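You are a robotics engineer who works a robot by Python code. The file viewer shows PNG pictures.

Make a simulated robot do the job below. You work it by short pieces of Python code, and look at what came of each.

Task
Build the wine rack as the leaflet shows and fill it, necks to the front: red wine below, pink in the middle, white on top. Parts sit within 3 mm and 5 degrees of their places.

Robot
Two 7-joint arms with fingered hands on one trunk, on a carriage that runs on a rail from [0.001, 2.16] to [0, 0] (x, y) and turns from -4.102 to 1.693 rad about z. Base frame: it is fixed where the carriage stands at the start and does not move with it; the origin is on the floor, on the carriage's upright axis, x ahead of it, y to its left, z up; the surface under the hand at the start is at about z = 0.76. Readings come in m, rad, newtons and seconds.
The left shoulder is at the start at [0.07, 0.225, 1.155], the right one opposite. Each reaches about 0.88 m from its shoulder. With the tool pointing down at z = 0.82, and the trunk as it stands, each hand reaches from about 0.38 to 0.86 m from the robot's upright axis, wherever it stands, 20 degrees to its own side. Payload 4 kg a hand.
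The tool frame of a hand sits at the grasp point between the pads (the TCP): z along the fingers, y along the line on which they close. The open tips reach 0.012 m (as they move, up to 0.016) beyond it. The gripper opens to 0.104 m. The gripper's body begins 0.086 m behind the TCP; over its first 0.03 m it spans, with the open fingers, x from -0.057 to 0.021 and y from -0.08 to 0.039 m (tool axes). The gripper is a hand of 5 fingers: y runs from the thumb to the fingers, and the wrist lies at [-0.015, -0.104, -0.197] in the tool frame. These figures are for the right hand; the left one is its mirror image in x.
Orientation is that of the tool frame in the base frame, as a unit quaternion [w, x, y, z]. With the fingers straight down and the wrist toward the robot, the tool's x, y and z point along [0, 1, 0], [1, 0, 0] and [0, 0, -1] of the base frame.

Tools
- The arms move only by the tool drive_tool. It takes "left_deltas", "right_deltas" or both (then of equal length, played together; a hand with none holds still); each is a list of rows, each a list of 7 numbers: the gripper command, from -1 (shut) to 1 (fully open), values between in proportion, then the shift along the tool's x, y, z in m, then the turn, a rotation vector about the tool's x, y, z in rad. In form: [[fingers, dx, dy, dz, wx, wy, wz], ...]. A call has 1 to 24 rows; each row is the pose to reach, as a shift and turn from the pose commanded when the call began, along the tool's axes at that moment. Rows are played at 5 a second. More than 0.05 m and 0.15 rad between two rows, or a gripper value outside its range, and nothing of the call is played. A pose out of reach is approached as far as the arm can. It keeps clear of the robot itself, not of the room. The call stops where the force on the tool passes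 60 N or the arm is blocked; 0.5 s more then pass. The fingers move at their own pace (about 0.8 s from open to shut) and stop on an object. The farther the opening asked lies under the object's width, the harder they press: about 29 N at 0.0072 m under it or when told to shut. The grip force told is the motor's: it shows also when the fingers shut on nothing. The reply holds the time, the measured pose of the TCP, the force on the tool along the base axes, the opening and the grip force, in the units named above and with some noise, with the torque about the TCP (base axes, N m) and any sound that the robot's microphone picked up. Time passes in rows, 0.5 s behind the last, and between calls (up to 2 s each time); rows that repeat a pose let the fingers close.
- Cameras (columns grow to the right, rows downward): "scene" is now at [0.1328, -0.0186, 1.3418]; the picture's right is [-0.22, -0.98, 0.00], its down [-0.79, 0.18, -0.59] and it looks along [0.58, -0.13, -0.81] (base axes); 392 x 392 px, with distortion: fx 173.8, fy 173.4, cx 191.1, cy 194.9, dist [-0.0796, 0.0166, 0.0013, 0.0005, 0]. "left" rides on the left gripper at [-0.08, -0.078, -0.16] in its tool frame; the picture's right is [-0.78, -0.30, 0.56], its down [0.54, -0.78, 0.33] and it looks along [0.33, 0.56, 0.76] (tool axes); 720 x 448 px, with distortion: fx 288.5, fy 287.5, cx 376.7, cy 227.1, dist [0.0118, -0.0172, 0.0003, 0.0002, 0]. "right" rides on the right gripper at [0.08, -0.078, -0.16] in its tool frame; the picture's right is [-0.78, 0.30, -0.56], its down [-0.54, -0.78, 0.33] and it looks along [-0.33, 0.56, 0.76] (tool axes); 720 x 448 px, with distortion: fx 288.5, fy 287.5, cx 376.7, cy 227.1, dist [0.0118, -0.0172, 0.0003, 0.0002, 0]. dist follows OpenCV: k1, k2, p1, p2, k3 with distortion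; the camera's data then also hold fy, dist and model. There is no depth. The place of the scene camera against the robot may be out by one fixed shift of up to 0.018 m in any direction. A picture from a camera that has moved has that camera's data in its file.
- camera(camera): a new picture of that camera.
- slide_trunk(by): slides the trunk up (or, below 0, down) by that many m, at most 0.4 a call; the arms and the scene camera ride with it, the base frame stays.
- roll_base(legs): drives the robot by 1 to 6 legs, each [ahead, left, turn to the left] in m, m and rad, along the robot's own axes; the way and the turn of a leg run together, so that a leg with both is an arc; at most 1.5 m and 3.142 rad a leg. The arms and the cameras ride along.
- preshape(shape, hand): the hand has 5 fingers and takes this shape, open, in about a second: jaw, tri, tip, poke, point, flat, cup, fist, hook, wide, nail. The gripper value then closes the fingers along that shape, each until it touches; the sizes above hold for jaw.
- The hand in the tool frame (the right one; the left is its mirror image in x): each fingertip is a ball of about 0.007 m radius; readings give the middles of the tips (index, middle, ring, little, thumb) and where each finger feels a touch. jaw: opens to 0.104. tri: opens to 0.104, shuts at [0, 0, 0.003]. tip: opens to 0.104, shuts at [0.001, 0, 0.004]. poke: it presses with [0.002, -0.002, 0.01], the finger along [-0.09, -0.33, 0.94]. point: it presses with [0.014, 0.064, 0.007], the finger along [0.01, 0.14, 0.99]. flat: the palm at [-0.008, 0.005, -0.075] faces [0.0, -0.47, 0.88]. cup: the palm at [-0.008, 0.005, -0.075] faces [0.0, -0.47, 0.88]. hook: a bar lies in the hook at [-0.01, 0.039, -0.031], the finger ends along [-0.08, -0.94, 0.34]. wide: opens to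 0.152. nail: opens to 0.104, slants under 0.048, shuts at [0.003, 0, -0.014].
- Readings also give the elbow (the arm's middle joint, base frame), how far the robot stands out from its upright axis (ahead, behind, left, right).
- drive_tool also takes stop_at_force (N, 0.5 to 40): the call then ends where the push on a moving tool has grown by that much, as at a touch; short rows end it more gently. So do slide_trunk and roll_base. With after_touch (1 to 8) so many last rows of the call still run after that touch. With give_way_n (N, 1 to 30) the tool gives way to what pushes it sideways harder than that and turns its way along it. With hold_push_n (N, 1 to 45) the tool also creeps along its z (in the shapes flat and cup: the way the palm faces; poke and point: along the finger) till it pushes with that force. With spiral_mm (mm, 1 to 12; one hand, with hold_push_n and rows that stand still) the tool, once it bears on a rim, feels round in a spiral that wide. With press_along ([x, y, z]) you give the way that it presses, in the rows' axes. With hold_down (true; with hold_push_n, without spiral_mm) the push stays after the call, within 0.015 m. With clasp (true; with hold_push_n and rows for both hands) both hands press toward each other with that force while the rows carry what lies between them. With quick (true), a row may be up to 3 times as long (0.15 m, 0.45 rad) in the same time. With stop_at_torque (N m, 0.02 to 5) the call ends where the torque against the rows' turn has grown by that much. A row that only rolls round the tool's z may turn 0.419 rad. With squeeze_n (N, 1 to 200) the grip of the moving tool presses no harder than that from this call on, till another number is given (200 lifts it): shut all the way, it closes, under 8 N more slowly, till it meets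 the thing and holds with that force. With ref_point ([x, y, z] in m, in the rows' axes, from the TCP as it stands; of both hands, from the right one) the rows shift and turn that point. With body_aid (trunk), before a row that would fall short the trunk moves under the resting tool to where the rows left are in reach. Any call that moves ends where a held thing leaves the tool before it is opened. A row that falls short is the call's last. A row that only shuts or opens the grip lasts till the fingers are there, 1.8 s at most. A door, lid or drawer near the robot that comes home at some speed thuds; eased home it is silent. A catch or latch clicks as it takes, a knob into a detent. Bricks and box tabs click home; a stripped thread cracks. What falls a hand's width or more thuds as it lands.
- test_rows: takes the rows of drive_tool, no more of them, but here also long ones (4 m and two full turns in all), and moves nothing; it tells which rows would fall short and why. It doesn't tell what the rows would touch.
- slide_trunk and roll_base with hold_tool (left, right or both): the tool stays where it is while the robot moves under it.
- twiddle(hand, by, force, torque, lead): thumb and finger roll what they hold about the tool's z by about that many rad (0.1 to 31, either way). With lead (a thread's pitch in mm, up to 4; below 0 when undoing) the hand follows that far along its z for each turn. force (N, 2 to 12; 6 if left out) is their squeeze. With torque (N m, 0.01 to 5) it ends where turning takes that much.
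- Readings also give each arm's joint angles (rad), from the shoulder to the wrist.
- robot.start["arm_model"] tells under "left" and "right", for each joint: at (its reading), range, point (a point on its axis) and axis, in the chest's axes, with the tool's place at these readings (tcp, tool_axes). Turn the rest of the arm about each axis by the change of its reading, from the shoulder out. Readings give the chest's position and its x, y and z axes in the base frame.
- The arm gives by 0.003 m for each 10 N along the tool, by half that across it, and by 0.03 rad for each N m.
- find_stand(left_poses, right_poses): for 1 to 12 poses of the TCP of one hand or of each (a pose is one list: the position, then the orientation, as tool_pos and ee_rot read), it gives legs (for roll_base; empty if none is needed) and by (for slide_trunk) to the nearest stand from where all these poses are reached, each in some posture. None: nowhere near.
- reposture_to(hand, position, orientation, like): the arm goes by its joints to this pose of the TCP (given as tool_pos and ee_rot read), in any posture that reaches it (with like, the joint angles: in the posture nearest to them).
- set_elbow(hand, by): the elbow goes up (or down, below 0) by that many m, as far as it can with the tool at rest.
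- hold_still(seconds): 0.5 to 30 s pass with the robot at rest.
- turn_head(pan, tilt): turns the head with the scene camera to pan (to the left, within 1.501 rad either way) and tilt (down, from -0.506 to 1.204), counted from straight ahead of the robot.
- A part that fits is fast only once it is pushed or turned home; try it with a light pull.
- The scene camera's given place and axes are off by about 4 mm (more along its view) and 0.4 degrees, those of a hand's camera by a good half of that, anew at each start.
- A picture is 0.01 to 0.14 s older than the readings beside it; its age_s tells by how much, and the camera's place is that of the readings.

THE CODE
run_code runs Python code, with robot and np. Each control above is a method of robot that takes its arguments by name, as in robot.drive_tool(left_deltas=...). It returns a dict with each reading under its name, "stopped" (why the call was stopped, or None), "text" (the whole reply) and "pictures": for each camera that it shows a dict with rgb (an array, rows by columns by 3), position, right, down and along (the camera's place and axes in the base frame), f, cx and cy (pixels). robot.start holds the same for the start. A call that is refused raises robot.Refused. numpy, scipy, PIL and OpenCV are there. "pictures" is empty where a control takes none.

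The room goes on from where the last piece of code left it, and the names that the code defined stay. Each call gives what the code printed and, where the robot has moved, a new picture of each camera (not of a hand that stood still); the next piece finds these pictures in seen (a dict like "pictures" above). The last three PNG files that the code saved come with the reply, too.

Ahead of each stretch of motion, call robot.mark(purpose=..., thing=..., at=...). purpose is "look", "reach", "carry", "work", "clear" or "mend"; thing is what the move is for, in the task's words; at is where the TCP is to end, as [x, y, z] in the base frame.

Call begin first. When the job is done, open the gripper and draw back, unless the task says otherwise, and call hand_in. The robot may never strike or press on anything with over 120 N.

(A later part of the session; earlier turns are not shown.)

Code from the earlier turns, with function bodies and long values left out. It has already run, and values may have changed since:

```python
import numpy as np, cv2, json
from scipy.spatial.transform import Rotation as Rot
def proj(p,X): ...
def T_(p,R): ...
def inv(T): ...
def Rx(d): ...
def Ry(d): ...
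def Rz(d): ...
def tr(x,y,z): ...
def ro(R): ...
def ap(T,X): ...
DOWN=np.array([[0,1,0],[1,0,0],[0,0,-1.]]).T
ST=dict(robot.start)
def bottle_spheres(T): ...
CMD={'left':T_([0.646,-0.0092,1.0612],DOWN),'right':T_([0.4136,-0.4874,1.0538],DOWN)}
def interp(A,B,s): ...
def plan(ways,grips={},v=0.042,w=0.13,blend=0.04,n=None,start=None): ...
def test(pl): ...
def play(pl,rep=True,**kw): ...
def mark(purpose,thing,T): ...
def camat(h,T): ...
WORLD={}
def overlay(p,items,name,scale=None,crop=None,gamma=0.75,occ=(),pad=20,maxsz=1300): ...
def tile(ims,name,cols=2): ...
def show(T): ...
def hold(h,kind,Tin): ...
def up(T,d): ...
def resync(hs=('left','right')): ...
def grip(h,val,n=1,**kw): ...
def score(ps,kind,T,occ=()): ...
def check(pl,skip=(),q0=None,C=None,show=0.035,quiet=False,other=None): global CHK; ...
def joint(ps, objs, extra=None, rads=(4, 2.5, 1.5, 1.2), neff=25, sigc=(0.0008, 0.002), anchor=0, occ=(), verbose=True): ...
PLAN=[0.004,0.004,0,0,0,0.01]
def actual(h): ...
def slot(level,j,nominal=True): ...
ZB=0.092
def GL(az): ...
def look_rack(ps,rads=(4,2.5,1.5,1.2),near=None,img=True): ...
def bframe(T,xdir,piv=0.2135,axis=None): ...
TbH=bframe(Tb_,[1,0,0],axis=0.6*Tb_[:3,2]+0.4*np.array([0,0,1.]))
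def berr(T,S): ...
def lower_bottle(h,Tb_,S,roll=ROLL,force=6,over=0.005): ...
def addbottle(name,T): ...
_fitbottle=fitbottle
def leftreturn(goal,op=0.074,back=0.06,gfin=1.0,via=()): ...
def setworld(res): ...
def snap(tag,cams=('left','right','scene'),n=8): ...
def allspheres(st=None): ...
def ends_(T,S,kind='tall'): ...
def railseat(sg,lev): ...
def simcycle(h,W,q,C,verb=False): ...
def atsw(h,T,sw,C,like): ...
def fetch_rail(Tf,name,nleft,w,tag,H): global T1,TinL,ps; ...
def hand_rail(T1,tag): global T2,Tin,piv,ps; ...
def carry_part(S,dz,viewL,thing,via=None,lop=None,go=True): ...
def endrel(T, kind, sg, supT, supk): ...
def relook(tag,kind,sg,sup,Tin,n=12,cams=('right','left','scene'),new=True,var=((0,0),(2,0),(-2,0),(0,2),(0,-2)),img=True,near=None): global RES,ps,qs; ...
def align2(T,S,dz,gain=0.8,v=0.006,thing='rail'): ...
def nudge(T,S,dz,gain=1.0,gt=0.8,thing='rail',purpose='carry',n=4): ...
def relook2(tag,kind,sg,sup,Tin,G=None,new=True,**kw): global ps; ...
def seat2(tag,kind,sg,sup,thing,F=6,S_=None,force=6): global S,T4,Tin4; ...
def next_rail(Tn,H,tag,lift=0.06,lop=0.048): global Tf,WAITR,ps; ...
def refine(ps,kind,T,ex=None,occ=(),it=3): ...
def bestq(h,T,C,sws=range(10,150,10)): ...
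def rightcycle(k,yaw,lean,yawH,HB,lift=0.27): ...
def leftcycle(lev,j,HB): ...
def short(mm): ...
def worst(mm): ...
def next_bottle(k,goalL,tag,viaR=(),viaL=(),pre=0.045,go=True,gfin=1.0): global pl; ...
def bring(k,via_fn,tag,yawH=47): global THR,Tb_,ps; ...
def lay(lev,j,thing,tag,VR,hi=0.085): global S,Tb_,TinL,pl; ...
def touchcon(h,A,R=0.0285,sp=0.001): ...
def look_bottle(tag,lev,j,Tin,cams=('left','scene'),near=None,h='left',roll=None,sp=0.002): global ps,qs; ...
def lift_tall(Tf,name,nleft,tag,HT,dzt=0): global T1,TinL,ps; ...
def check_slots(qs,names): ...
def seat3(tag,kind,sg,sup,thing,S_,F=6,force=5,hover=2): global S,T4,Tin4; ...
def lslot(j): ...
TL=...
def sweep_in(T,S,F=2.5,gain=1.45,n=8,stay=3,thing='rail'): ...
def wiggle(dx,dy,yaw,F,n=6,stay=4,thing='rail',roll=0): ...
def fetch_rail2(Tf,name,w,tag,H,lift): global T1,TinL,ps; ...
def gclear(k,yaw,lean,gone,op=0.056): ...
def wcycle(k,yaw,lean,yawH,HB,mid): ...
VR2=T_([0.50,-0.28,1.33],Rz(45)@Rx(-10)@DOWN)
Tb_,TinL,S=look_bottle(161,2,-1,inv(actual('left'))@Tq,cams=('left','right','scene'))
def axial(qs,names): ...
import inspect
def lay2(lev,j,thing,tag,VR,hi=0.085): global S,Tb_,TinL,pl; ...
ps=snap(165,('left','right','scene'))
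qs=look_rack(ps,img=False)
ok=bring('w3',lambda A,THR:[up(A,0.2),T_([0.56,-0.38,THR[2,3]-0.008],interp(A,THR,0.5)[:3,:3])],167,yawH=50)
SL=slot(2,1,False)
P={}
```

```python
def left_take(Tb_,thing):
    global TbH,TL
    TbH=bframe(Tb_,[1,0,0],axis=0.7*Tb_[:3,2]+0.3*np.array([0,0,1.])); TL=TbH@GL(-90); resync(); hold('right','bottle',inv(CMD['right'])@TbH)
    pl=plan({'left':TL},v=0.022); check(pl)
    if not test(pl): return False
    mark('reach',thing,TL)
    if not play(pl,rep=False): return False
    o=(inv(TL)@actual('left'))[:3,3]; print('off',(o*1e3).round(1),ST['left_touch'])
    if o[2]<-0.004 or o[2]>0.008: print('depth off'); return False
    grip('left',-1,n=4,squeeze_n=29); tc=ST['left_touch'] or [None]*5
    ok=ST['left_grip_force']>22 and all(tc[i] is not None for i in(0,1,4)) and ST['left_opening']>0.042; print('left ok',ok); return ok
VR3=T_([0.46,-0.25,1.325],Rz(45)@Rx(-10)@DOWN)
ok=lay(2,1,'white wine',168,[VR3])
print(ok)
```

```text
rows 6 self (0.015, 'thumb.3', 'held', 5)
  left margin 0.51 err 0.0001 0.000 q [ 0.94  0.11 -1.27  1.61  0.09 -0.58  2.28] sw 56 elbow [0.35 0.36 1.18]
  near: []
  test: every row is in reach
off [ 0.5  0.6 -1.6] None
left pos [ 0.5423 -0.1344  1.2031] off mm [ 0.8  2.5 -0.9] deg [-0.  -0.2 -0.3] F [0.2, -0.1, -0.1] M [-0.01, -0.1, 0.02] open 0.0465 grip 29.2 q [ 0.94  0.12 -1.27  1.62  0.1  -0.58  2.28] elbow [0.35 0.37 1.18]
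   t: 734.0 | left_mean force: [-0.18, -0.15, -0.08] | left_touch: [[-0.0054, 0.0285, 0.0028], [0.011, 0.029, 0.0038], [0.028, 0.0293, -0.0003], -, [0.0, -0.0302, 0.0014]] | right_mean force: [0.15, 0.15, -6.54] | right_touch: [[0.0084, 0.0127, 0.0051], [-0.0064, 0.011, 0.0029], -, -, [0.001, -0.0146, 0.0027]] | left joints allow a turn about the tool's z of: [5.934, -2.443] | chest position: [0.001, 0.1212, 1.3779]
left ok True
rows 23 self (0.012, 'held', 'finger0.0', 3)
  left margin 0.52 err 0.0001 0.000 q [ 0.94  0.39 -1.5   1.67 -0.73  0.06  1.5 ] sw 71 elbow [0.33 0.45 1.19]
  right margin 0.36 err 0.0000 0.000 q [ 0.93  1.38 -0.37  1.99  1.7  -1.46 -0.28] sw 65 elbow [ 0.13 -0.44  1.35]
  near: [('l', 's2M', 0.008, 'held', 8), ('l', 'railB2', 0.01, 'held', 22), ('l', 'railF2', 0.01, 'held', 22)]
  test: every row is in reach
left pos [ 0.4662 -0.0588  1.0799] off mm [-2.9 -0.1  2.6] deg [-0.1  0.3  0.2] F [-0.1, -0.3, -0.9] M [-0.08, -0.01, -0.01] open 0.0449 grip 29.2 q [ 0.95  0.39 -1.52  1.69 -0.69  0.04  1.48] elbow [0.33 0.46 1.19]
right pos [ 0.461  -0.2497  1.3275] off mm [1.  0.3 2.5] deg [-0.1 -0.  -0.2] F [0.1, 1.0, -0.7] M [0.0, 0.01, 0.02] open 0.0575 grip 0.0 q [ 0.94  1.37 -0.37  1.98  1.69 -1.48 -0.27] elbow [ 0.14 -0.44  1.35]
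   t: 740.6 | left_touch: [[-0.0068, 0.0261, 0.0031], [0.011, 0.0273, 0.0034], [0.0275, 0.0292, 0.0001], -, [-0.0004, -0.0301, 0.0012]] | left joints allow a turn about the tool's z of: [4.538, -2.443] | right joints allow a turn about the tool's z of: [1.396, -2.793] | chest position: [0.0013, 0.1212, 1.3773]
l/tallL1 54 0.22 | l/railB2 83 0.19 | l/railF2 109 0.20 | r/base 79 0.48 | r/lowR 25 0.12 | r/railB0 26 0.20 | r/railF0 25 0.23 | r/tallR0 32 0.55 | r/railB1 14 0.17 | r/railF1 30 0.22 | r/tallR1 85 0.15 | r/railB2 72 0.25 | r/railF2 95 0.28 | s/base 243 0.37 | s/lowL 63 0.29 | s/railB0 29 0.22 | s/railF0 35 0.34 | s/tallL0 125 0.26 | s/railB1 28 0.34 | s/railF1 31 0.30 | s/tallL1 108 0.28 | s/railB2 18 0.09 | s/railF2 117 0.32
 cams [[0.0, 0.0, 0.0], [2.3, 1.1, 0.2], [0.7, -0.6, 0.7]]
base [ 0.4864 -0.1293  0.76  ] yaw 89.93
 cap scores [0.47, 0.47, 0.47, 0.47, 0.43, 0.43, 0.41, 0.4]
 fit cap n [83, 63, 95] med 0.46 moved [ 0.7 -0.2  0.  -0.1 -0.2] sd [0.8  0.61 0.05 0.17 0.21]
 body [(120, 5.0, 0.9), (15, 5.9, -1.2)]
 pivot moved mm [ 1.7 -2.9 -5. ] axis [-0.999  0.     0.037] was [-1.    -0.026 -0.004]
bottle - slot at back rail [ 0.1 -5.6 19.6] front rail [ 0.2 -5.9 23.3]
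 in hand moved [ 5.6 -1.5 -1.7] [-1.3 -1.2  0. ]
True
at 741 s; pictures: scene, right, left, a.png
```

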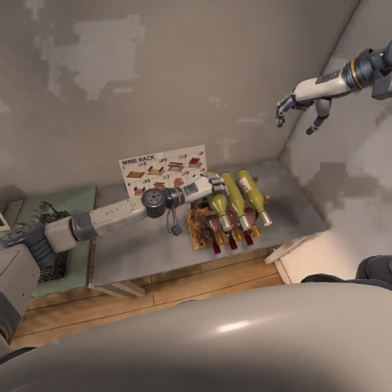

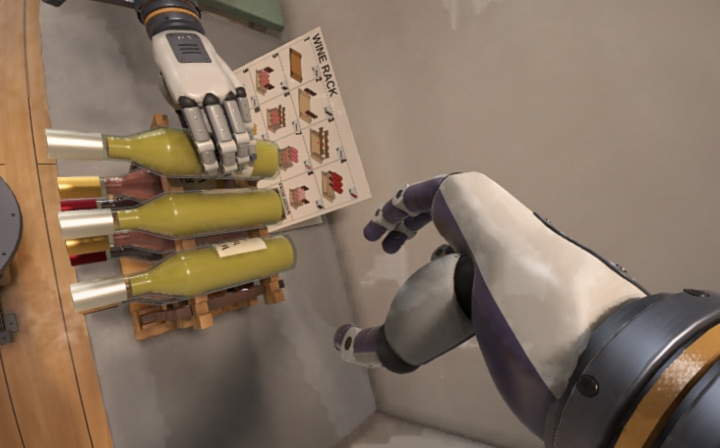

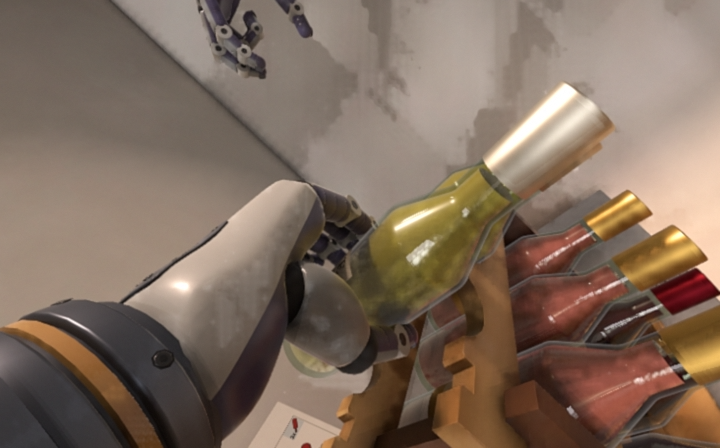

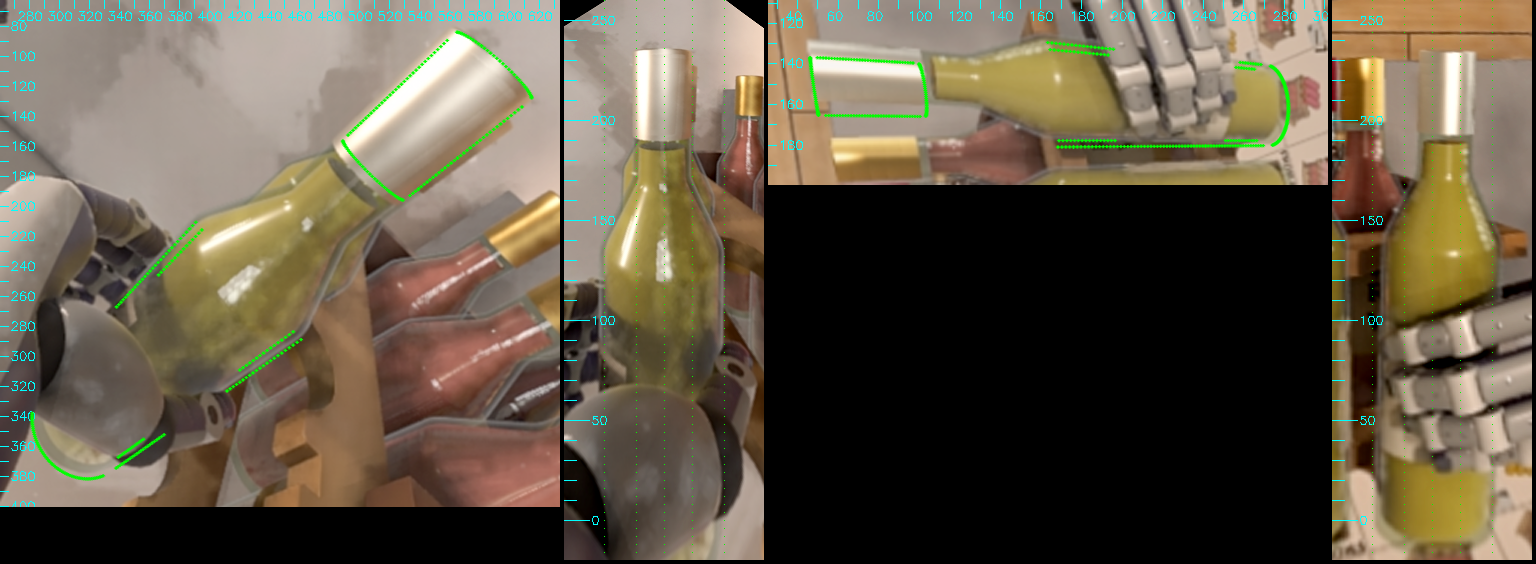

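```python
A=ps[0]['tool']['left']; best=[]
for dy,dz,ya in [(0.004,0.003,-2),(0.005,0.002,-2.5),(0.006,0.004,-1),(0.003,0.0,-3),(0.005,0.003,-3.5),(0.003,0.003,-1.5)]:
    pv=ap(Tb_,[0,0,ZB]); T0=tr(*(pv+[0,dy,dz]))@ro(Rz(ya))@tr(*(-pv))@Tb_
    Tq=_fitbottle(qs,T0,piv=ZB,sp=0.004,sa=0.05,rads=(4,3,2,1.5),img=False,extra=touchcon('left',A,sp=0.0007))
    sc=score(qs,'cap',Tq,list(WORLD.values())); berr(Tq,S); print('score',round(sc,3)); best.append((sc,Tq))
Tq=max(best,key=lambda b:b[0])[1]
Tq=_fitbottle(qs,Tq,piv=ZB,sp=0.004,sa=0.05,rads=(2,1.5),img=True,extra=touchcon('left',A,sp=0.0007)); berr(Tq,S)
```

```text
fit cap n [69, 87, 99] med 0.45 moved [ 0.8  0.2  0.   0.1 -0.2] sd [0.77 0.57 0.04 0.15 0.21]
 body [(95, 4.9, 0.7), (120, 6.1, 0.3), (17, 5.6, -1.9), (122, 5.5, -0.5)]
 pivot moved mm [ 0.7 -2.2 -1.9] axis [-0.998  0.041  0.037] was [-0.999  0.035  0.037]
bottle - slot at back rail [ 0.7 -6.6 20.7] front rail [ 0.9 -2.9 24.4]
score 0.516
 fit cap n [70, 88, 99] med 0.45 moved [ 0.8  0.2  0.   0.  -0.2] sd [0.77 0.57 0.04 0.16 0.21]
 body [(95, 4.8, 0.8), (120, 6.2, 0.3), (17, 5.7, -1.8), (122, 5.4, -0.5)]
 pivot moved mm [ 0.7 -3.2 -0.9] axis [-0.998  0.041  0.037] was [-0.998  0.044  0.037]
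bottle - slot at back rail [ 0.7 -6.5 20.8] front rail [ 0.9 -2.9 24.4]
score 0.516
 fit cap n [64, 85, 99] med 0.42 moved [ 0.3  0.2  0.   0.  -0.1] sd [0.72 0.57 0.04 0.15 0.19]
 body [(120, 6.1, -0.1), (16, 5.7, -1.0), (123, 5.5, 0.1)]
 pivot moved mm [ 0.8 -3.6 -2.6] axis [-0.999  0.032  0.042] was [-0.999  0.018  0.037]
bottle - slot at back rail [ 0.9 -5.4 20.7] front rail [ 1.  -2.5 24.9]
score 0.488
 fit cap n [69, 87, 99] med 0.43 moved [ 0.3  0.2  0.   0.1 -0.1] sd [0.78 0.59 0.04 0.16 0.21]
 body [(120, 5.7, -0.4), (17, 6.2, -1.0), (124, 5.4, 0.2)]
 pivot moved mm [ 0.7 -0.9  2.5] axis [-0.999  0.042  0.017] was [-0.998  0.053  0.037]
bottle - slot at back rail [ 0.9 -6.4 23.5] front rail [ 1.  -2.5 25.3]
score 0.486
 fit cap n [70, 88, 99] med 0.44 moved [ 0.1  0.2  0.   0.1 -0. ] sd [0.77 0.59 0.04 0.16 0.21]
 body [(120, 5.7, -0.5), (17, 6.2, -0.9), (124, 5.3, 0.2)]
 pivot moved mm [ 0.8 -2.8 -0.4] axis [-0.999  0.041  0.017] was [-0.997  0.061  0.037]
bottle - slot at back rail [ 0.9 -6.2 23.6] front rail [ 1.  -2.5 25.3]
score 0.484
 fit cap n [64, 85, 99] med 0.42 moved [ 0.4  0.2  0.   0.  -0.1] sd [0.74 0.57 0.04 0.15 0.2 ]
 body [(120, 6.1, -0.1), (16, 5.7, -1.1), (123, 5.5, -0.0)]
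 pivot moved mm [ 0.8 -0.7 -1.6] axis [-0.999  0.033  0.042] was [-0.999  0.026  0.037]
bottle - slot at back rail [ 0.9 -5.5 20.7] front rail [ 1.  -2.6 24.9]
score 0.489
 fit cap n [69, 87, 99] med 0.46 moved [ 1.   0.3  0.   0.1 -0.3] sd [0.79 0.57 0.04 0.15 0.21]
 body [(95, 4.8, 0.7), (120, 6.1, 0.1), (17, 5.6, -2.1), (122, 5.5, -0.6)]
 pivot moved mm [-0.  -0.2  0.3] axis [-0.998  0.043  0.035] was [-0.998  0.041  0.037]
bottle - slot at back rail [ 0.7 -6.9 21.1] front rail [ 0.9 -3.  24.6]
at 741 s; pictures: a.png
```

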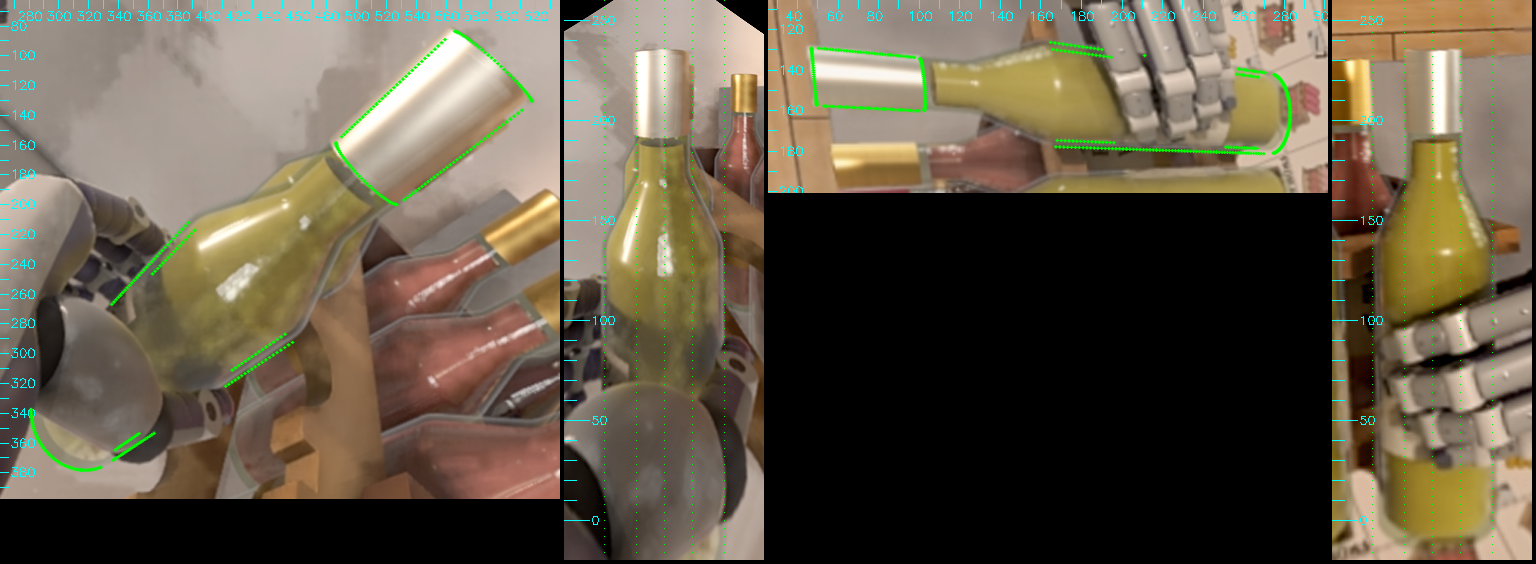

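```python
Tb_=bframe(Tq,Tb_[:3,0],piv=ZB); TinL=inv(A)@Tb_
mark('carry','white wine',S@ro(Rz(45))@inv(TinL)); Tq=lower_bottle('left',Tb_,S); berr(Tq,S)
ps=snap(169,('left','right','scene')); S_orig=[p['S'].copy() for p in ps]
for p in ps: p['S']=np.vstack([p['S'],bottle_spheres(Tq)])
qs=look_rack(ps,img=False)
Tq2=_fitbottle(qs,Tq,piv=ZB,sp=0.003,sa=0.03,rads=(5,3,2,1.5)); S_=slot(2,1,False); berr(Tq2,S_)
axial([dict(q,S=s) for s,q in zip(S_orig,qs)],['s2R','s2M','s2L','s1R','s1M','s1L','s0R','s0M','s0L'])
```

```text
stopped: False | down mm 25.3 of 23.5 dF [ 1.  -2.4  3.2]
left pos [ 0.4645 -0.0558  1.0539] off mm [-0.8  0.3  2. ] deg [-0.1 -0.1  0. ] F [0.9, -2.7, 2.3] M [0.11, 0.04, -0.02] open 0.0451 grip 28.9 q [ 0.83  0.39 -1.45  1.67 -0.74  0.04  1.4 ] elbow [0.31 0.45 1.16]
   t: 743.3 | left_touch: [[-0.006, 0.0281, 0.0033], [0.0112, 0.0292, 0.0041], [0.0279, 0.0304, 0.0006], -, [0.0006, -0.0299, 0.0002]] | left joints allow a turn about the tool's z of: [4.538, -2.094] | chest position: [0.0002, 0.1203, 1.3775]
bottle - slot at back rail [ 0.2  0.1 -1.6] front rail [ 0.2  0.2 -1.8]
l/railF1 6 0.10 | l/tallL1 89 0.34 | l/railB2 58 0.33 | l/railF2 85 0.33 | r/base 91 0.50 | r/lowR 26 0.12 | r/railB0 24 0.15 | r/railF0 30 0.38 | r/tallR0 32 0.15 | r/railB1 32 0.13 | r/railF1 35 0.27 | r/tallR1 81 0.08 | r/railB2 60 0.16 | r/railF2 95 0.18 | s/base 246 0.33 | s/lowL 70 0.46 | s/railB0 26 0.32 | s/railF0 34 0.38 | s/tallL0 126 0.24 | s/railF1 32 0.17 | s/tallL1 81 0.38 | s/railB2 17 0.11 | s/railF2 104 0.34
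 cams [[0.0, 0.0, 0.0], [0.8, -0.1, 0.3], [0.0, -1.7, 1.4]]
base [ 0.4884 -0.128   0.76  ] yaw 90.06
 fit cap n [67, 99, 93] med 0.32 moved [ 0.4  0.3  0.   0.1 -0.1] sd [0.73 0.69 0.04 0.19 0.2 ]
 body [(19, 4.4, -0.9), (128, 4.4, -1.4)]
 pivot moved mm [ 1.2  1.5 -0. ] axis [-1.     0.001  0.006] was [-1.     0.005 -0.002]
bottle - slot at back rail [-0.2  1.  -2.2] front rail [-0.2  1.  -1.6]
s2R ['right [-1.1 -0.2  0.2] sc 0.51', 'scene [-1.8 -0.1  0. ] sc 0.67']
s2M ['left [0.5 0.2 0.7] sc 0.40', 'right [-0.5 -0.   0.2] sc 0.49', 'scene [-0.7 -0.1  0.1] sc 0.74']
s2L ['left [-0.1 -0.3 -0.6] sc 0.40', 'right [-0.9  0.5  0.4] sc 0.45', 'scene [-1.6  0.2 -0.1] sc 0.84']
s1R ['left [-0.3  0.6 -0.8] sc 0.59', 'right [0.  0.9 0. ] sc 0.62', 'scene [ 0.1  0.2 -0.1] sc 0.50']
s1M ['left [ 0.7  0.9 -1.3] sc 0.48', 'right [0.1 0.3 0. ] sc 0.47', 'scene [ 0.1  0.2 -0.1] sc 0.70']
s1L ['left [-1.1 -0.6  0.7] sc 0.42', 'right [ 2. -0. -0.] sc 0.68', 'scene [ 1.5  0.4 -0.1] sc 0.56']
s0R ['scene [ 3.2  0.3 -0.1] sc 0.46']
s0M ['left [-0.  -0.1  0.1] sc 0.79', 'scene [ 0.4  0.3 -0.1] sc 0.42']
s0L ['scene [ 0.8  0.3 -0.1] sc 0.55']
at 743 s; pictures: scene, left, a.png
```

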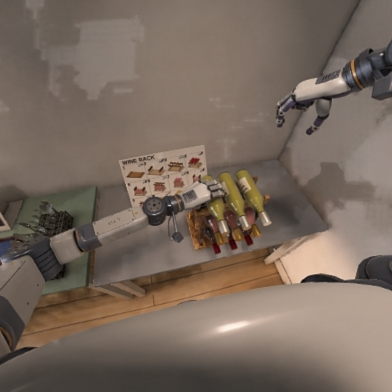

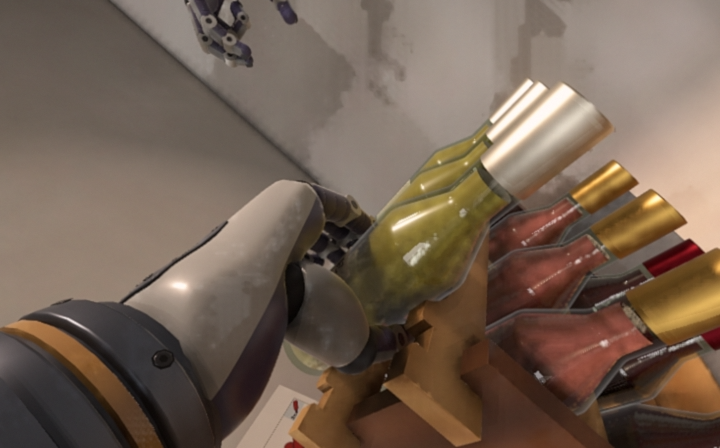

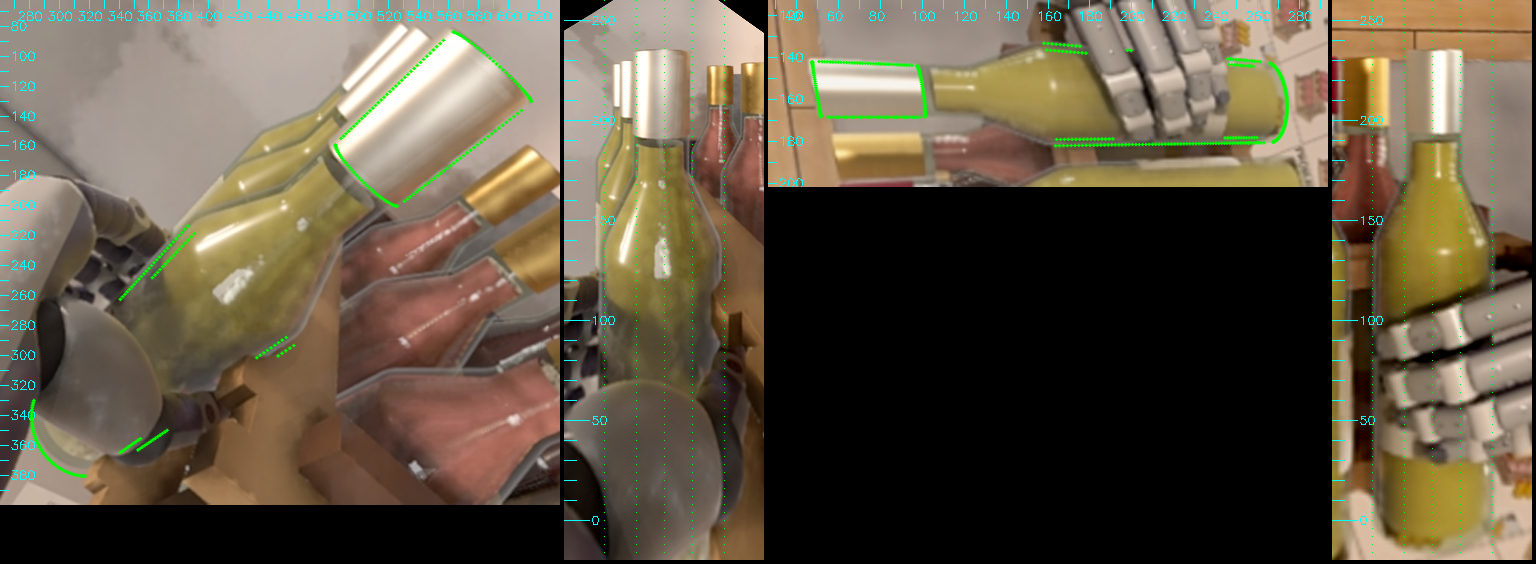

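```python
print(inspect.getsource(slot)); print(ZB)
addbottle('s2L',slot(2,1,False))
resync()
A=actual('left'); print(show(A), A[:3,:3].round(2))
def capview(h,T,names):
    c=camat(h,T); out={}
    for n in names:
        S_=slot(int(n[1]),{'R':-1,'M':0,'L':1}[n[2]],False); XX=np.array([ap(S_,[0,0,z]) for z in (0.0,0.191,0.235)])
        out[n]=np.round(proj(c,XX),0).tolist()
    print(h,'cam',np.round(c['position'],3),'along',np.round(c['along'],2),out)
for goal in [A@tr(0,0,-0.10), tr(-0.03,0.12,0.03)@A, tr(-0.04,0.13,0.0)@A, T_(A[:3,3]+[-0.03,0.13,0.02],Rz(-10)@A[:3,:3])]:
    capview('left',goal,['s2L','s1L','s0L'])
for goal in [T_([0.42,-0.38,1.12],Rz(45)@Rx(-10)@DOWN),T_([0.42,-0.38,1.08],Rz(45)@Rx(10)@DOWN),T_([0.43,-0.38,1.05],Rz(60)@Rx(0)@DOWN),T_([0.43,-0.38,1.02],Rz(60)@Ry(-15)@DOWN),T_([0.43,-0.38,1.02],Rz(70)@Ry(-25)@DOWN)]:
    capview('right',goal,['s2R','s1R','s0R'])
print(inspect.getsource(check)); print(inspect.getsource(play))
```

```text
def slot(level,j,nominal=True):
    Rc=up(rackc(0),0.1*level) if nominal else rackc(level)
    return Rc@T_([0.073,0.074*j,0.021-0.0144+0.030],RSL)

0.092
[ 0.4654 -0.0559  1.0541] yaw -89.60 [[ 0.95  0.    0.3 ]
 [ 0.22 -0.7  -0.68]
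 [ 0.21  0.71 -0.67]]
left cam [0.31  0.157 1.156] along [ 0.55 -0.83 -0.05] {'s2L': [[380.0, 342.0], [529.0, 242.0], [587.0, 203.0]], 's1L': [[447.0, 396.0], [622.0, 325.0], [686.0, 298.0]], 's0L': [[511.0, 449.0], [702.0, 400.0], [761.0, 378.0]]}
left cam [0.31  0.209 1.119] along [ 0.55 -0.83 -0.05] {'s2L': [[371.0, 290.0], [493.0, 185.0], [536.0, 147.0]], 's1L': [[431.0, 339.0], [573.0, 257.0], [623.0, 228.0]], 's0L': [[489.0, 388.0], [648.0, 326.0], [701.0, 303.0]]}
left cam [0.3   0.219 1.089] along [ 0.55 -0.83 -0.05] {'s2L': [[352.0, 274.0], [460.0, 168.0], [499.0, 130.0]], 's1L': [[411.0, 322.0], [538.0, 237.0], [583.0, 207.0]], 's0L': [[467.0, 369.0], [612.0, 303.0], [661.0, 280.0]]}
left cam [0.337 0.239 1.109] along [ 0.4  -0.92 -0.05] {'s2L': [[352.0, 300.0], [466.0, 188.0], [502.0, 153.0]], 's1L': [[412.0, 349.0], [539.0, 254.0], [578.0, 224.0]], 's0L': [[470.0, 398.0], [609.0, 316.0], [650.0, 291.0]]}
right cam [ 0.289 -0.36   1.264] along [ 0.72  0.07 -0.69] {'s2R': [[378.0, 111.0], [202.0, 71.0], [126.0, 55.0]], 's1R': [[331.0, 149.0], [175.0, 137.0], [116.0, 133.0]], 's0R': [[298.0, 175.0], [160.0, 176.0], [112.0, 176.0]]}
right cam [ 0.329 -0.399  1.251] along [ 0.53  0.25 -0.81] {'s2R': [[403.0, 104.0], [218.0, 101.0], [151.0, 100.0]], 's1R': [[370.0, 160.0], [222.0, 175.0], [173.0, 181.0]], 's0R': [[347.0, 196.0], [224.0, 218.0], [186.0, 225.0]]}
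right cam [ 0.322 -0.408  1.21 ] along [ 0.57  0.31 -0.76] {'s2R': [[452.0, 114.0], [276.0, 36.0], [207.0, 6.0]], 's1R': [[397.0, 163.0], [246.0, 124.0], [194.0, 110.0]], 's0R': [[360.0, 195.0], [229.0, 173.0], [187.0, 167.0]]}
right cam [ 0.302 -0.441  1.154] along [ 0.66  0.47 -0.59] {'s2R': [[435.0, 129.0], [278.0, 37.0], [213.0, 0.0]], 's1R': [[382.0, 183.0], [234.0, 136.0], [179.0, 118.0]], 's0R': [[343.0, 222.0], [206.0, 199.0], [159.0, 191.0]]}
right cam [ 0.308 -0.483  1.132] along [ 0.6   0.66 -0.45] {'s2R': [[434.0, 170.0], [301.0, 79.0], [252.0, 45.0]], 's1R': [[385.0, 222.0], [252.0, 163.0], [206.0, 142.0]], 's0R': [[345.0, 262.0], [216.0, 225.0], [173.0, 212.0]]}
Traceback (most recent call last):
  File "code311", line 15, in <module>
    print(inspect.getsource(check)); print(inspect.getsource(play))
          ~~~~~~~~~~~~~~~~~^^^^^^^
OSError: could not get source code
at 743 s; pictures: none, as the robot has not moved
```

```python
A=actual('left')
goalL=T_(A[:3,3]+[-0.045,0.14,0.0],Rz(-8)@A[:3,:3])
capview('left',goalL,['s2L','s1L','s0L','s1R','s0R'])
pl=leftreturn(goalL,back=0.055); check(pl); print(test(pl)); print(CHK['worst'])
```

```text
left cam [0.317 0.245 1.089] along [ 0.43 -0.9  -0.05] {'s2L': [[340.0, 288.0], [444.0, 181.0], [477.0, 147.0]], 's1L': [[397.0, 335.0], [515.0, 244.0], [552.0, 215.0]], 's0L': [[453.0, 382.0], [583.0, 305.0], [623.0, 281.0]], 's1R': [[413.0, 278.0], [498.0, 204.0], [522.0, 183.0]], 's0R': [[454.0, 314.0], [545.0, 247.0], [571.0, 228.0]]}
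rows 10 self (0.236, 'finger3.2', 'finger0.0', 3)
  left margin 0.64 err 0.0000 0.000 q [ 0.63  0.76 -1.22  1.87 -0.69  0.41  1.27] sw 71 elbow [0.23 0.56 1.17]
  near: [('l', 'railF2', 0.002, 'thumb.2', 0), ('l', 's2L', 0.004, 'thumb.1', 0), ('l', 's2M', 0.007, 'finger0.0', 0), ('l', 'tallL1', 0.008, 'thumb.0', 0)]
  test: every row is in reach
True
{('left', 'table'): (0.2434072923589748, 'thumb.0', 9), ('left', 'wallx'): (0.3690910704059071, 'finger3.0', 0), ('left', 'wally'): (0.5865559181436798, 'finger0.0', 0), ('left', 'base'): (0.2320623922434038, 'thumb.0', 0), ('left', 'leaf'): (0.28413765963493387, 'thumb.0', 0), ('left', 'leafback'): (0.3032020128572502, 'finger3.0', 0), ('left', 'desk'): (0.2950827315427287, 'fore', 9), ('left', 'crate'): (0.12359061470700106, 'upper', 6), ('left', 'lowL'): (0.20044169128726932, 'thumb.0', 0), ('left', 'lowR'): (0.2921982291553179, 'thumb.0', 0), ('left', 'railB0'): (0.18581240666893972, 'thumb.0', 0), ('left', 'railF0'): (0.17523426744328877, 'thumb.0', 0), ('left', 's0R'): (0.2075981730197208, 'thumb.0', 0), ('left', 's0M'): (0.1595499459412778, 'thumb.0', 0), ('left', 's0L'): (0.13142675327879838, 'thumb.0', 0), ('left', 'tallR0'): (0.21785759974313323, 'finger0.0', 0), ('left', 'tallL0'): (0.10080189999303243, 'thumb.0', 0), ('left', 'railB1'): (0.09796012524859668, 'thumb.0', 0), ('left', 'railF1'): (0.07675750680733226, 'thumb.0', 0), ('left', 's1R'): (0.13239462469257735, 'finger0.0', 0), ('left', 's1M'): (0.08639155869288062, 'thumb.0', 0), ('left', 's1L'): (0.03520160105744626, 'thumb.0', 0), ('left', 'tallR1'): (0.1572156039870862, 'finger0.0', 0), ('left', 'tallL1'): (0.007623757280178443, 'thumb.0', 0), ('left', 'railB2'): (0.05727121584378005, 'finger2.0', 0), ('left', 'railF2'): (0.0018461683190214191, 'thumb.2',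 0), ('left', 's2R'): (0.07571363671376072, 'finger0.0', 0), ('left', 's2M'): (0.006921256922450526, 'finger0.0', 0), ('left', 's2L'): (0.004265139222218621, 'thumb.1', 0)}
at 743 s; pictures: scene
```

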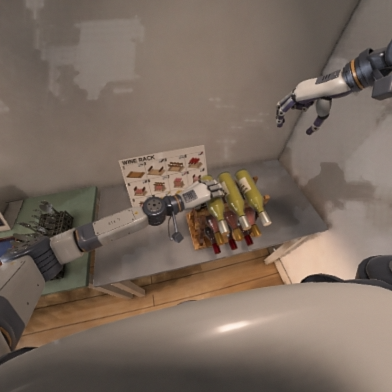

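```python
goalL=T_(A[:3,3]+[-0.045,0.15,-0.02],Rz(-8)@A[:3,:3])
pl=leftreturn(goalL,back=0.055); check(pl)
late=[(k,v) for k,v in CHK['worst'].items() if v[0]<0.03 and v[2]>3]; print(late)
if test(pl) and not late:
    mark('clear','white wine',goalL); play(pl)
    ps=snap(170,('left','right','scene'),n=12); qs=look_rack(ps,img=True)
    axial(qs,['s2R','s2M','s2L','s1R','s1M','s1L','s0R','s0M','s0L'])
```

```text
rows 10 self (0.236, 'finger3.2', 'finger0.0', 3)
  left margin 0.65 err 0.0000 0.000 q [ 0.56  0.75 -1.16  1.82 -0.69  0.47  1.22] sw 69 elbow [0.22 0.56 1.16]
  near: [('l', 'railF2', 0.002, 'thumb.2', 0), ('l', 's2L', 0.004, 'thumb.1', 0), ('l', 's2M', 0.007, 'finger0.0', 0), ('l', 'tallL1', 0.008, 'thumb.0', 0)]
[]
  test: every row is in reach
left pos [0.4205 0.0954 1.0314] off mm [ 0.1  1.3 -2.7] deg [-0.  -0.  -0.2] F [0.5, 0.5, 0.0] M [0.02, -0.01, -0.01] open 0.103 grip 0.1 q [ 0.54  0.75 -1.15  1.82 -0.7   0.48  1.22] elbow [0.22 0.56 1.16]
   t: 747.1 | left joints allow a turn about the tool's z of: [3.84, -3.142] | chest position: [0.0002, 0.1209, 1.3783]
l/base 253 0.43 | l/lowL 90 0.16 | l/railB0 41 0.62 | l/railF0 37 0.46 | l/tallL0 178 0.15 | l/railF1 32 0.36 | l/tallR1 21 0.53 | l/tallL1 148 0.20 | l/railB2 19 0.11 | l/railF2 107 0.22 | r/base 97 0.30 | r/lowR 31 0.24 | r/railB0 21 0.18 | r/railF0 19 0.36 | r/tallR0 60 0.58 | r/railB1 37 0.23 | r/railF1 30 0.28 | r/tallR1 121 0.24 | r/railB2 95 0.14 | r/railF2 94 0.15 | s/base 231 0.33 | s/lowL 61 0.29 | s/railB0 23 0.21 | s/railF0 30 0.31 | s/tallL0 131 0.36 | s/railB1 39 0.43 | s/railF1 37 0.53 | s/tallL1 156 0.33 | s/railB2 89 0.25 | s/railF2 107 0.29
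 cams [[0.0, 0.0, 0.0], [0.4, -0.4, 0.3], [1.4, -0.8, -0.4]]
base [ 0.4882 -0.1293  0.76  ] yaw 89.88
s2R ['right [-1.3 -0.   0.2] sc 0.62', 'scene [-2.1  0.  -0. ] sc 0.58']
s2M ['right [-0.7  0.   0.2] sc 0.51', 'scene [-1.  0. -0.] sc 0.74']
s2L ['left [-0.7 -0.  -0.5] sc 0.88', 'right [-1.2 -0.1  0.2] sc 0.47', 'scene [-1.8  0.1 -0. ] sc 0.88']
s1R ['left [-1.3  0.1 -0.1] sc 0.61', 'right [2.6 1.2 0. ] sc 0.73', 'scene [-0.5  0.2 -0.1] sc 0.48']
s1M ['left [-0.7 -0.1  0.8] sc 0.70', 'right [-0.2  0.2  0. ] sc 0.52', 'scene [ 0.   0.2 -0.1] sc 0.62']
s1L ['left [ 1.6  0.7 -1.4] sc 0.65', 'right [1.5 0.3 0.1] sc 0.60', 'scene [ 1.5  0.3 -0.1] sc 0.50']
s0R ['left [-0.5  0.6 -1.4] sc 0.88', 'scene [ 2.7  0.2 -0.1] sc 0.50']
s0M ['left [-3.1  1.1 -1.8] sc 0.92', 'right [-1.9  0.   0. ] sc 0.32', 'scene [-0.9  0.3 -0.1] sc 0.44']
s0L ['left [-3.1  1.5 -2.1] sc 0.79', 'right [-2.5  0.   0. ] sc 0.91', 'scene [-1.3  0.3 -0.1] sc 0.49']
at 747 s; pictures: scene, left, a.png
```

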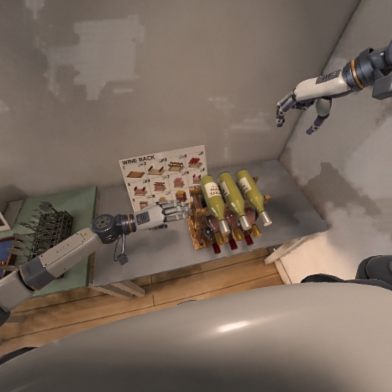

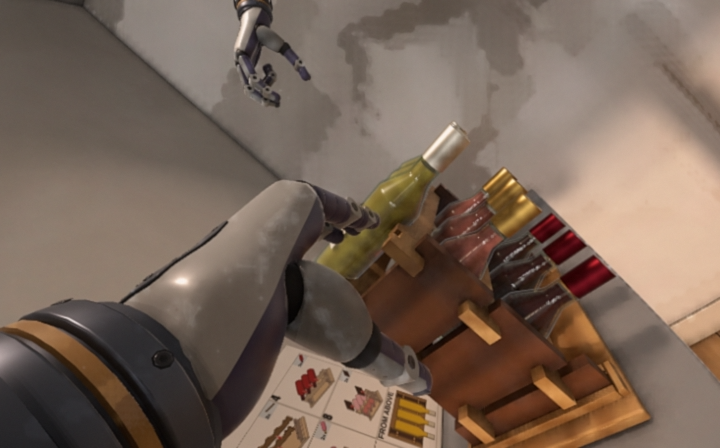

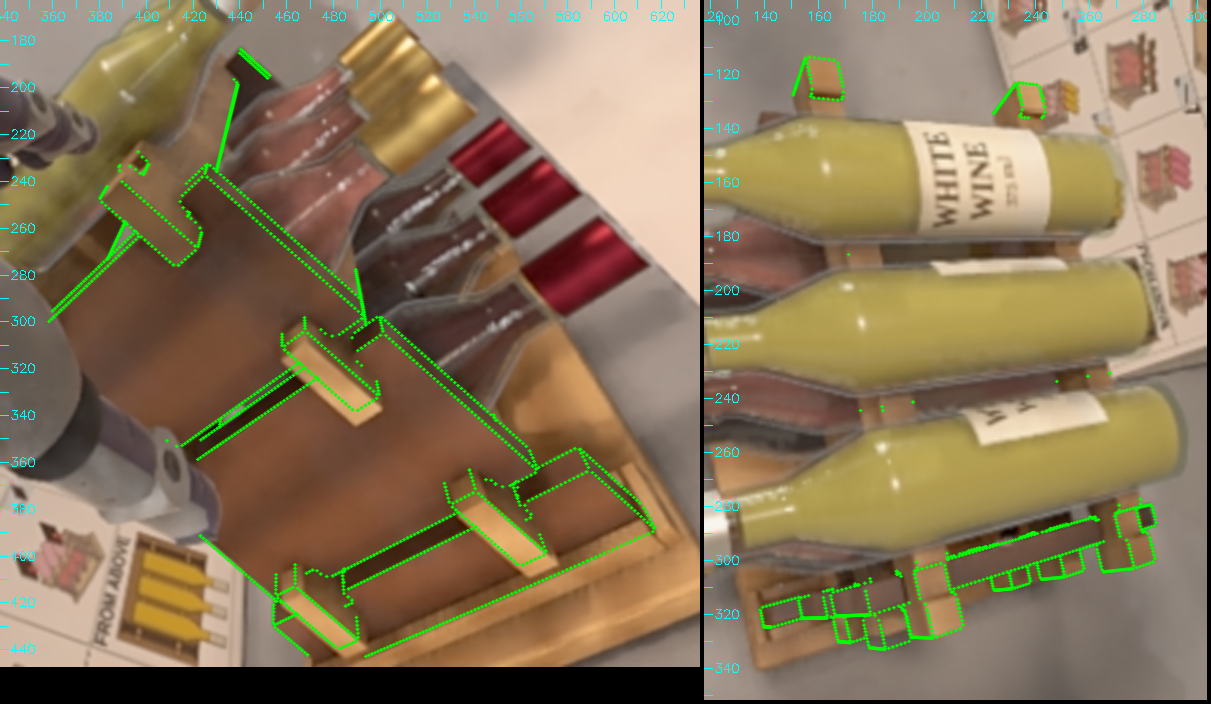

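```python
B=WORLD['base'][1]
for k,(m,T) in WORLD.items():
    D=inv(B)@T; print(k,m,(D[:3,3]*1e3).round(1),np.degrees(Rot.from_matrix(D[:3,:3]).as_rotvec()).round(1))
from PIL import Image
im=Image.fromarray(ps[0]['rgb'][150:448,340:680]).resize((1360,1192),Image.BICUBIC); im.save('c.png')
```

```text
base base [0. 0. 0.] [0. 0. 0.]
lowL low [ -2.4 122.2  34.2] [  0.3 127.1 127.1]
lowR low [  -1.6 -121.3   34.2] [  0.6 127.  127. ]
railB0 rail [51.2 -4.5 59.2] [ 69.  -69.7 -69.7]
railF0 rail [-50.2  -4.9  59.2] [ 69.1 -69.5 -69.5]
tallR0 tall [  -1.8 -120.9  109.2] [90.  -0.4 -0.4]
tallL0 tall [ -1.7 121.7 109.2] [90.  -0.2 -0.2]
railB1 rail [ 50.1   0.1 159.2] [ 69.2 -69.4 -69.4]
railF1 rail [-51.9  -6.5 159.2] [ 69.3 -69.3 -69.3]
tallR1 tall [   0.1 -119.9  209.2] [90.   0.1  0.1]
tallL1 tall [ -1.2 120.7 209.2] [90.  -0.1 -0.1]
railB2 rail [ 49.4   0.8 259.2] [ 69.3 -69.2 -69.2]
railF2 rail [-51.4   0.9 259.2] [ 69.3 -69.3 -69.3]
at 747 s; pictures: c.png
```

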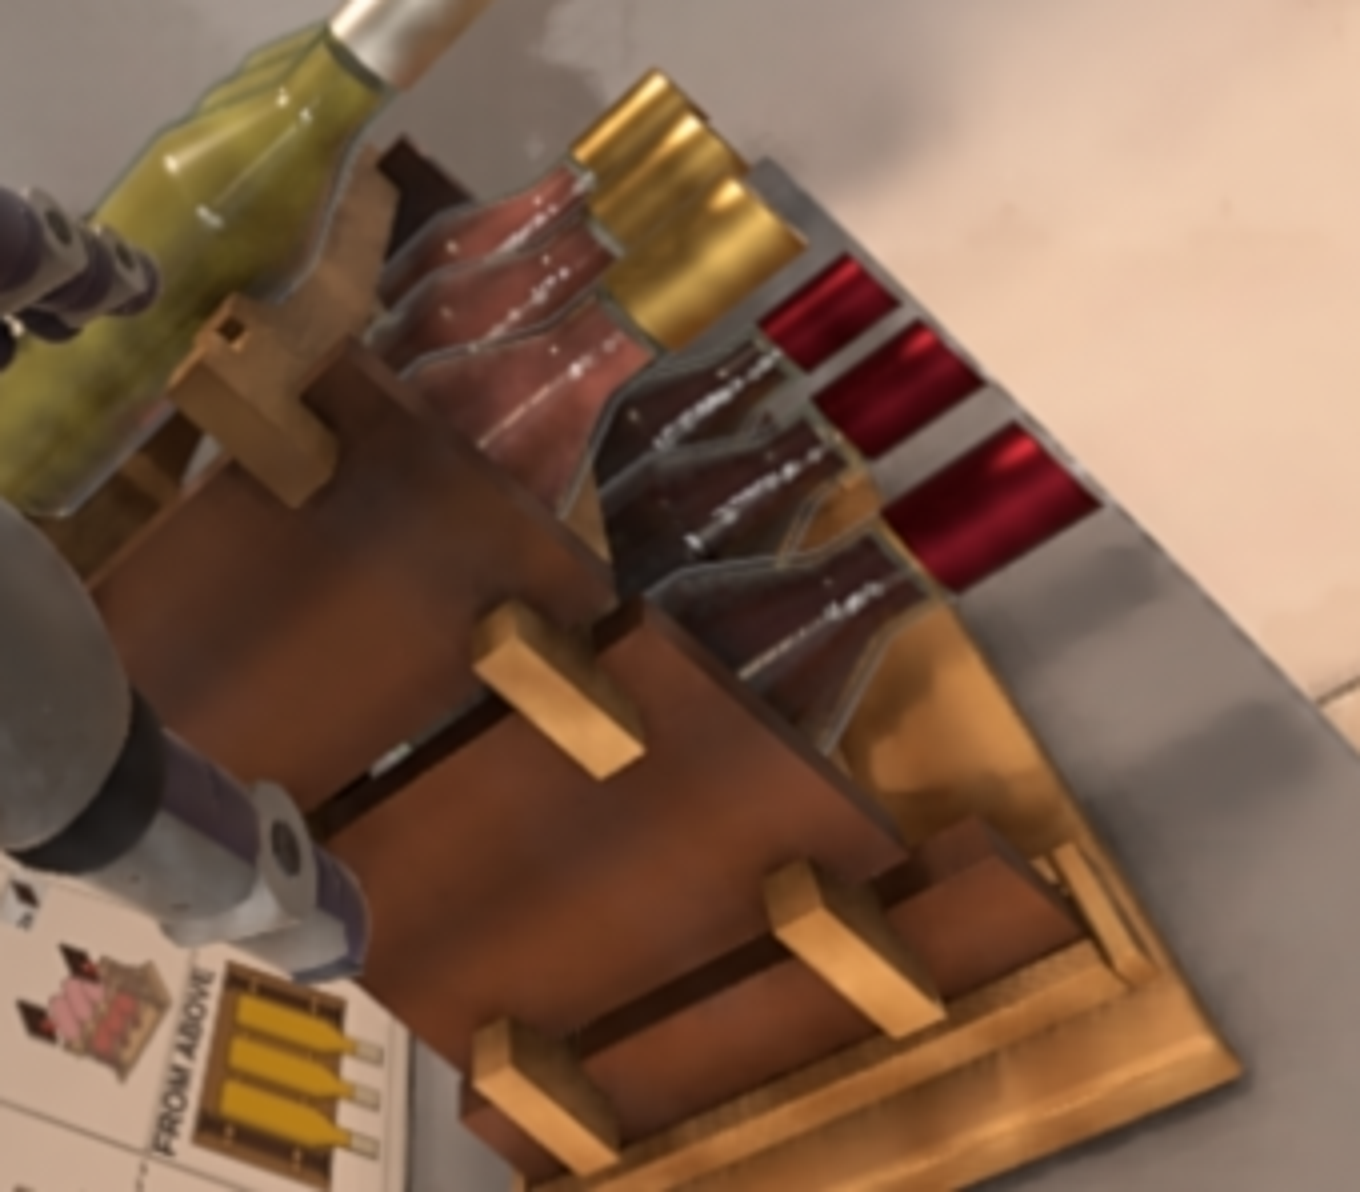

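```python
WORLD_old=dict(WORLD)
B=WORLD['base'][1]; NOM={}
for k,(m,T) in WORLD.items():
    if k=='base': continue
    D=inv(B)@T; R=np.round(D[:3,:3]); p=D[:3,3].copy()
    if m=='rail': p[0]=0.05*np.sign(p[0]); p[1]=0
    else: p[0]=0; p[1]=0.121*np.sign(p[1])
    NOM[k]=(m,T_(p,R))
def finalfit(ps,sig,rads=(5,3,2,1.5,1.2),B0=None):
    objs={'base':dict(kind='base',T=B if B0 is None else B0,sig=PLAN)}
    for k,(m,T) in NOM.items(): objs[k]=dict(kind=m,T=T,sig=sig,parent='base')
    res,qs=joint(ps,objs,rads=rads)
    return res,qs
print(PLAN)
ps=snap(171,('left','right','scene'),n=16)
print(len(ps[0]['S']))
res0,qs0=finalfit(ps,[1e-6]*6)
print(show(res0['base']))
res,qs=finalfit(ps,[0.001,0.0005,0.001,0.012,0.004,0.003],B0=res0['base'],rads=(3,2,1.5,1.2))
for k in NOM:
    D=inv(res['base'])@res[k]; E=inv(NOM[k][1])@D; print(k,((D[:3,3]-NOM[k][1][:3,3])*1e3).round(1),np.degrees(Rot.from_matrix(E[:3,:3]).as_rotvec()).round(1))
tile([overlay(q,[(NOM[k][0],res[k]) for k in NOM]+[('base',res['base'])],None,maxsz=900) for q in qs[:2]],'a.png')
```

```text
[0.004, 0.004, 0, 0, 0, 0.01]
229
l/base 184 0.84 | l/lowL 93 0.37 | l/railB0 55 0.47 | l/railF0 60 0.56 | l/tallL0 177 0.20 | l/railF1 72 0.58 | l/tallR1 17 0.27 | l/tallL1 145 0.21 | l/railB2 18 0.43 | l/railF2 113 0.25 | r/base 99 0.39 | r/lowR 29 0.60 | r/railB0 6 0.35 | r/railF0 23 0.20 | r/tallR0 38 0.51 | r/railB1 31 0.17 | r/railF1 28 0.18 | r/tallR1 122 0.30 | r/railB2 96 0.24 | r/railF2 97 0.27 | s/base 214 0.33 | s/lowL 76 0.38 | s/railB0 24 0.35 | s/railF0 42 0.54 | s/tallL0 122 0.39 | s/railB1 41 0.41 | s/railF1 59 0.27 | s/tallL1 154 0.29 | s/railB2 86 0.24 | s/railF2 105 0.29
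 cams [[0.0, 0.0, 0.0], [0.1, 1.1, 0.8], [1.0, -1.0, -1.4]]
[ 0.4862 -0.1281  0.76  ] yaw 89.80
l/base 204 0.87 | l/lowL 92 0.16 | l/railB0 51 0.24 | l/railF0 55 0.52 | l/tallL0 178 0.16 | l/railF1 74 0.46 | l/tallR1 20 0.73 | l/tallL1 145 0.22 | l/railB2 18 0.12 | l/railF2 109 0.13 | r/base 98 0.81 | r/lowR 26 0.09 | r/railB0 25 0.31 | r/railF0 23 0.39 | r/tallR0 29 0.21 | r/railB1 31 0.17 | r/railF1 27 0.13 | r/tallR1 80 0.20 | r/railB2 89 0.17 | r/railF2 89 0.18 | s/base 211 0.33 | s/lowL 73 0.66 | s/railB0 21 0.21 | s/railF0 35 0.42 | s/tallL0 116 0.48 | s/railB1 41 0.64 | s/railF1 63 0.21 | s/tallL1 155 0.26 | s/railB2 88 0.30 | s/railF2 105 0.26
 cams [[0.0, 0.0, 0.0], [0.1, 0.1, 0.7], [0.3, -0.5, -1.3]]
lowL [-1.3 -2.6  0. ] [-0.4 -0.1  0.1]
lowR [-1.7  0.  -0. ] [0.2 0.  0. ]
railB0 [ 0.1 -3.4 -0.6] [-0.3 -0.3  0.2]
railF0 [-0.7 -4.  -1. ] [-1.  -0.2  0.3]
tallR0 [-0.2 -0.8  0. ] [1.7 0.1 0. ]
tallL0 [-1.1 -2.2  0.3] [-0.  -0.1 -0.1]
railB1 [-0.1  0.7  0. ] [-0. -0.  0.]
railF1 [-1.5  0.9  0.5] [-0.5  0.2 -0.3]
tallR1 [ 1.   0.8 -0.1] [-0.   0.3 -0. ]
tallL1 [-1.1 -1.5  0.3] [-0.5  0.1  0.1]
railB2 [-0.9  0.6  0.7] [0.3 0.1 0. ]
railF2 [-1.4  0.2  0.2] [-0.4  0.2 -0.1]
at 747 s; pictures: a.png
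```

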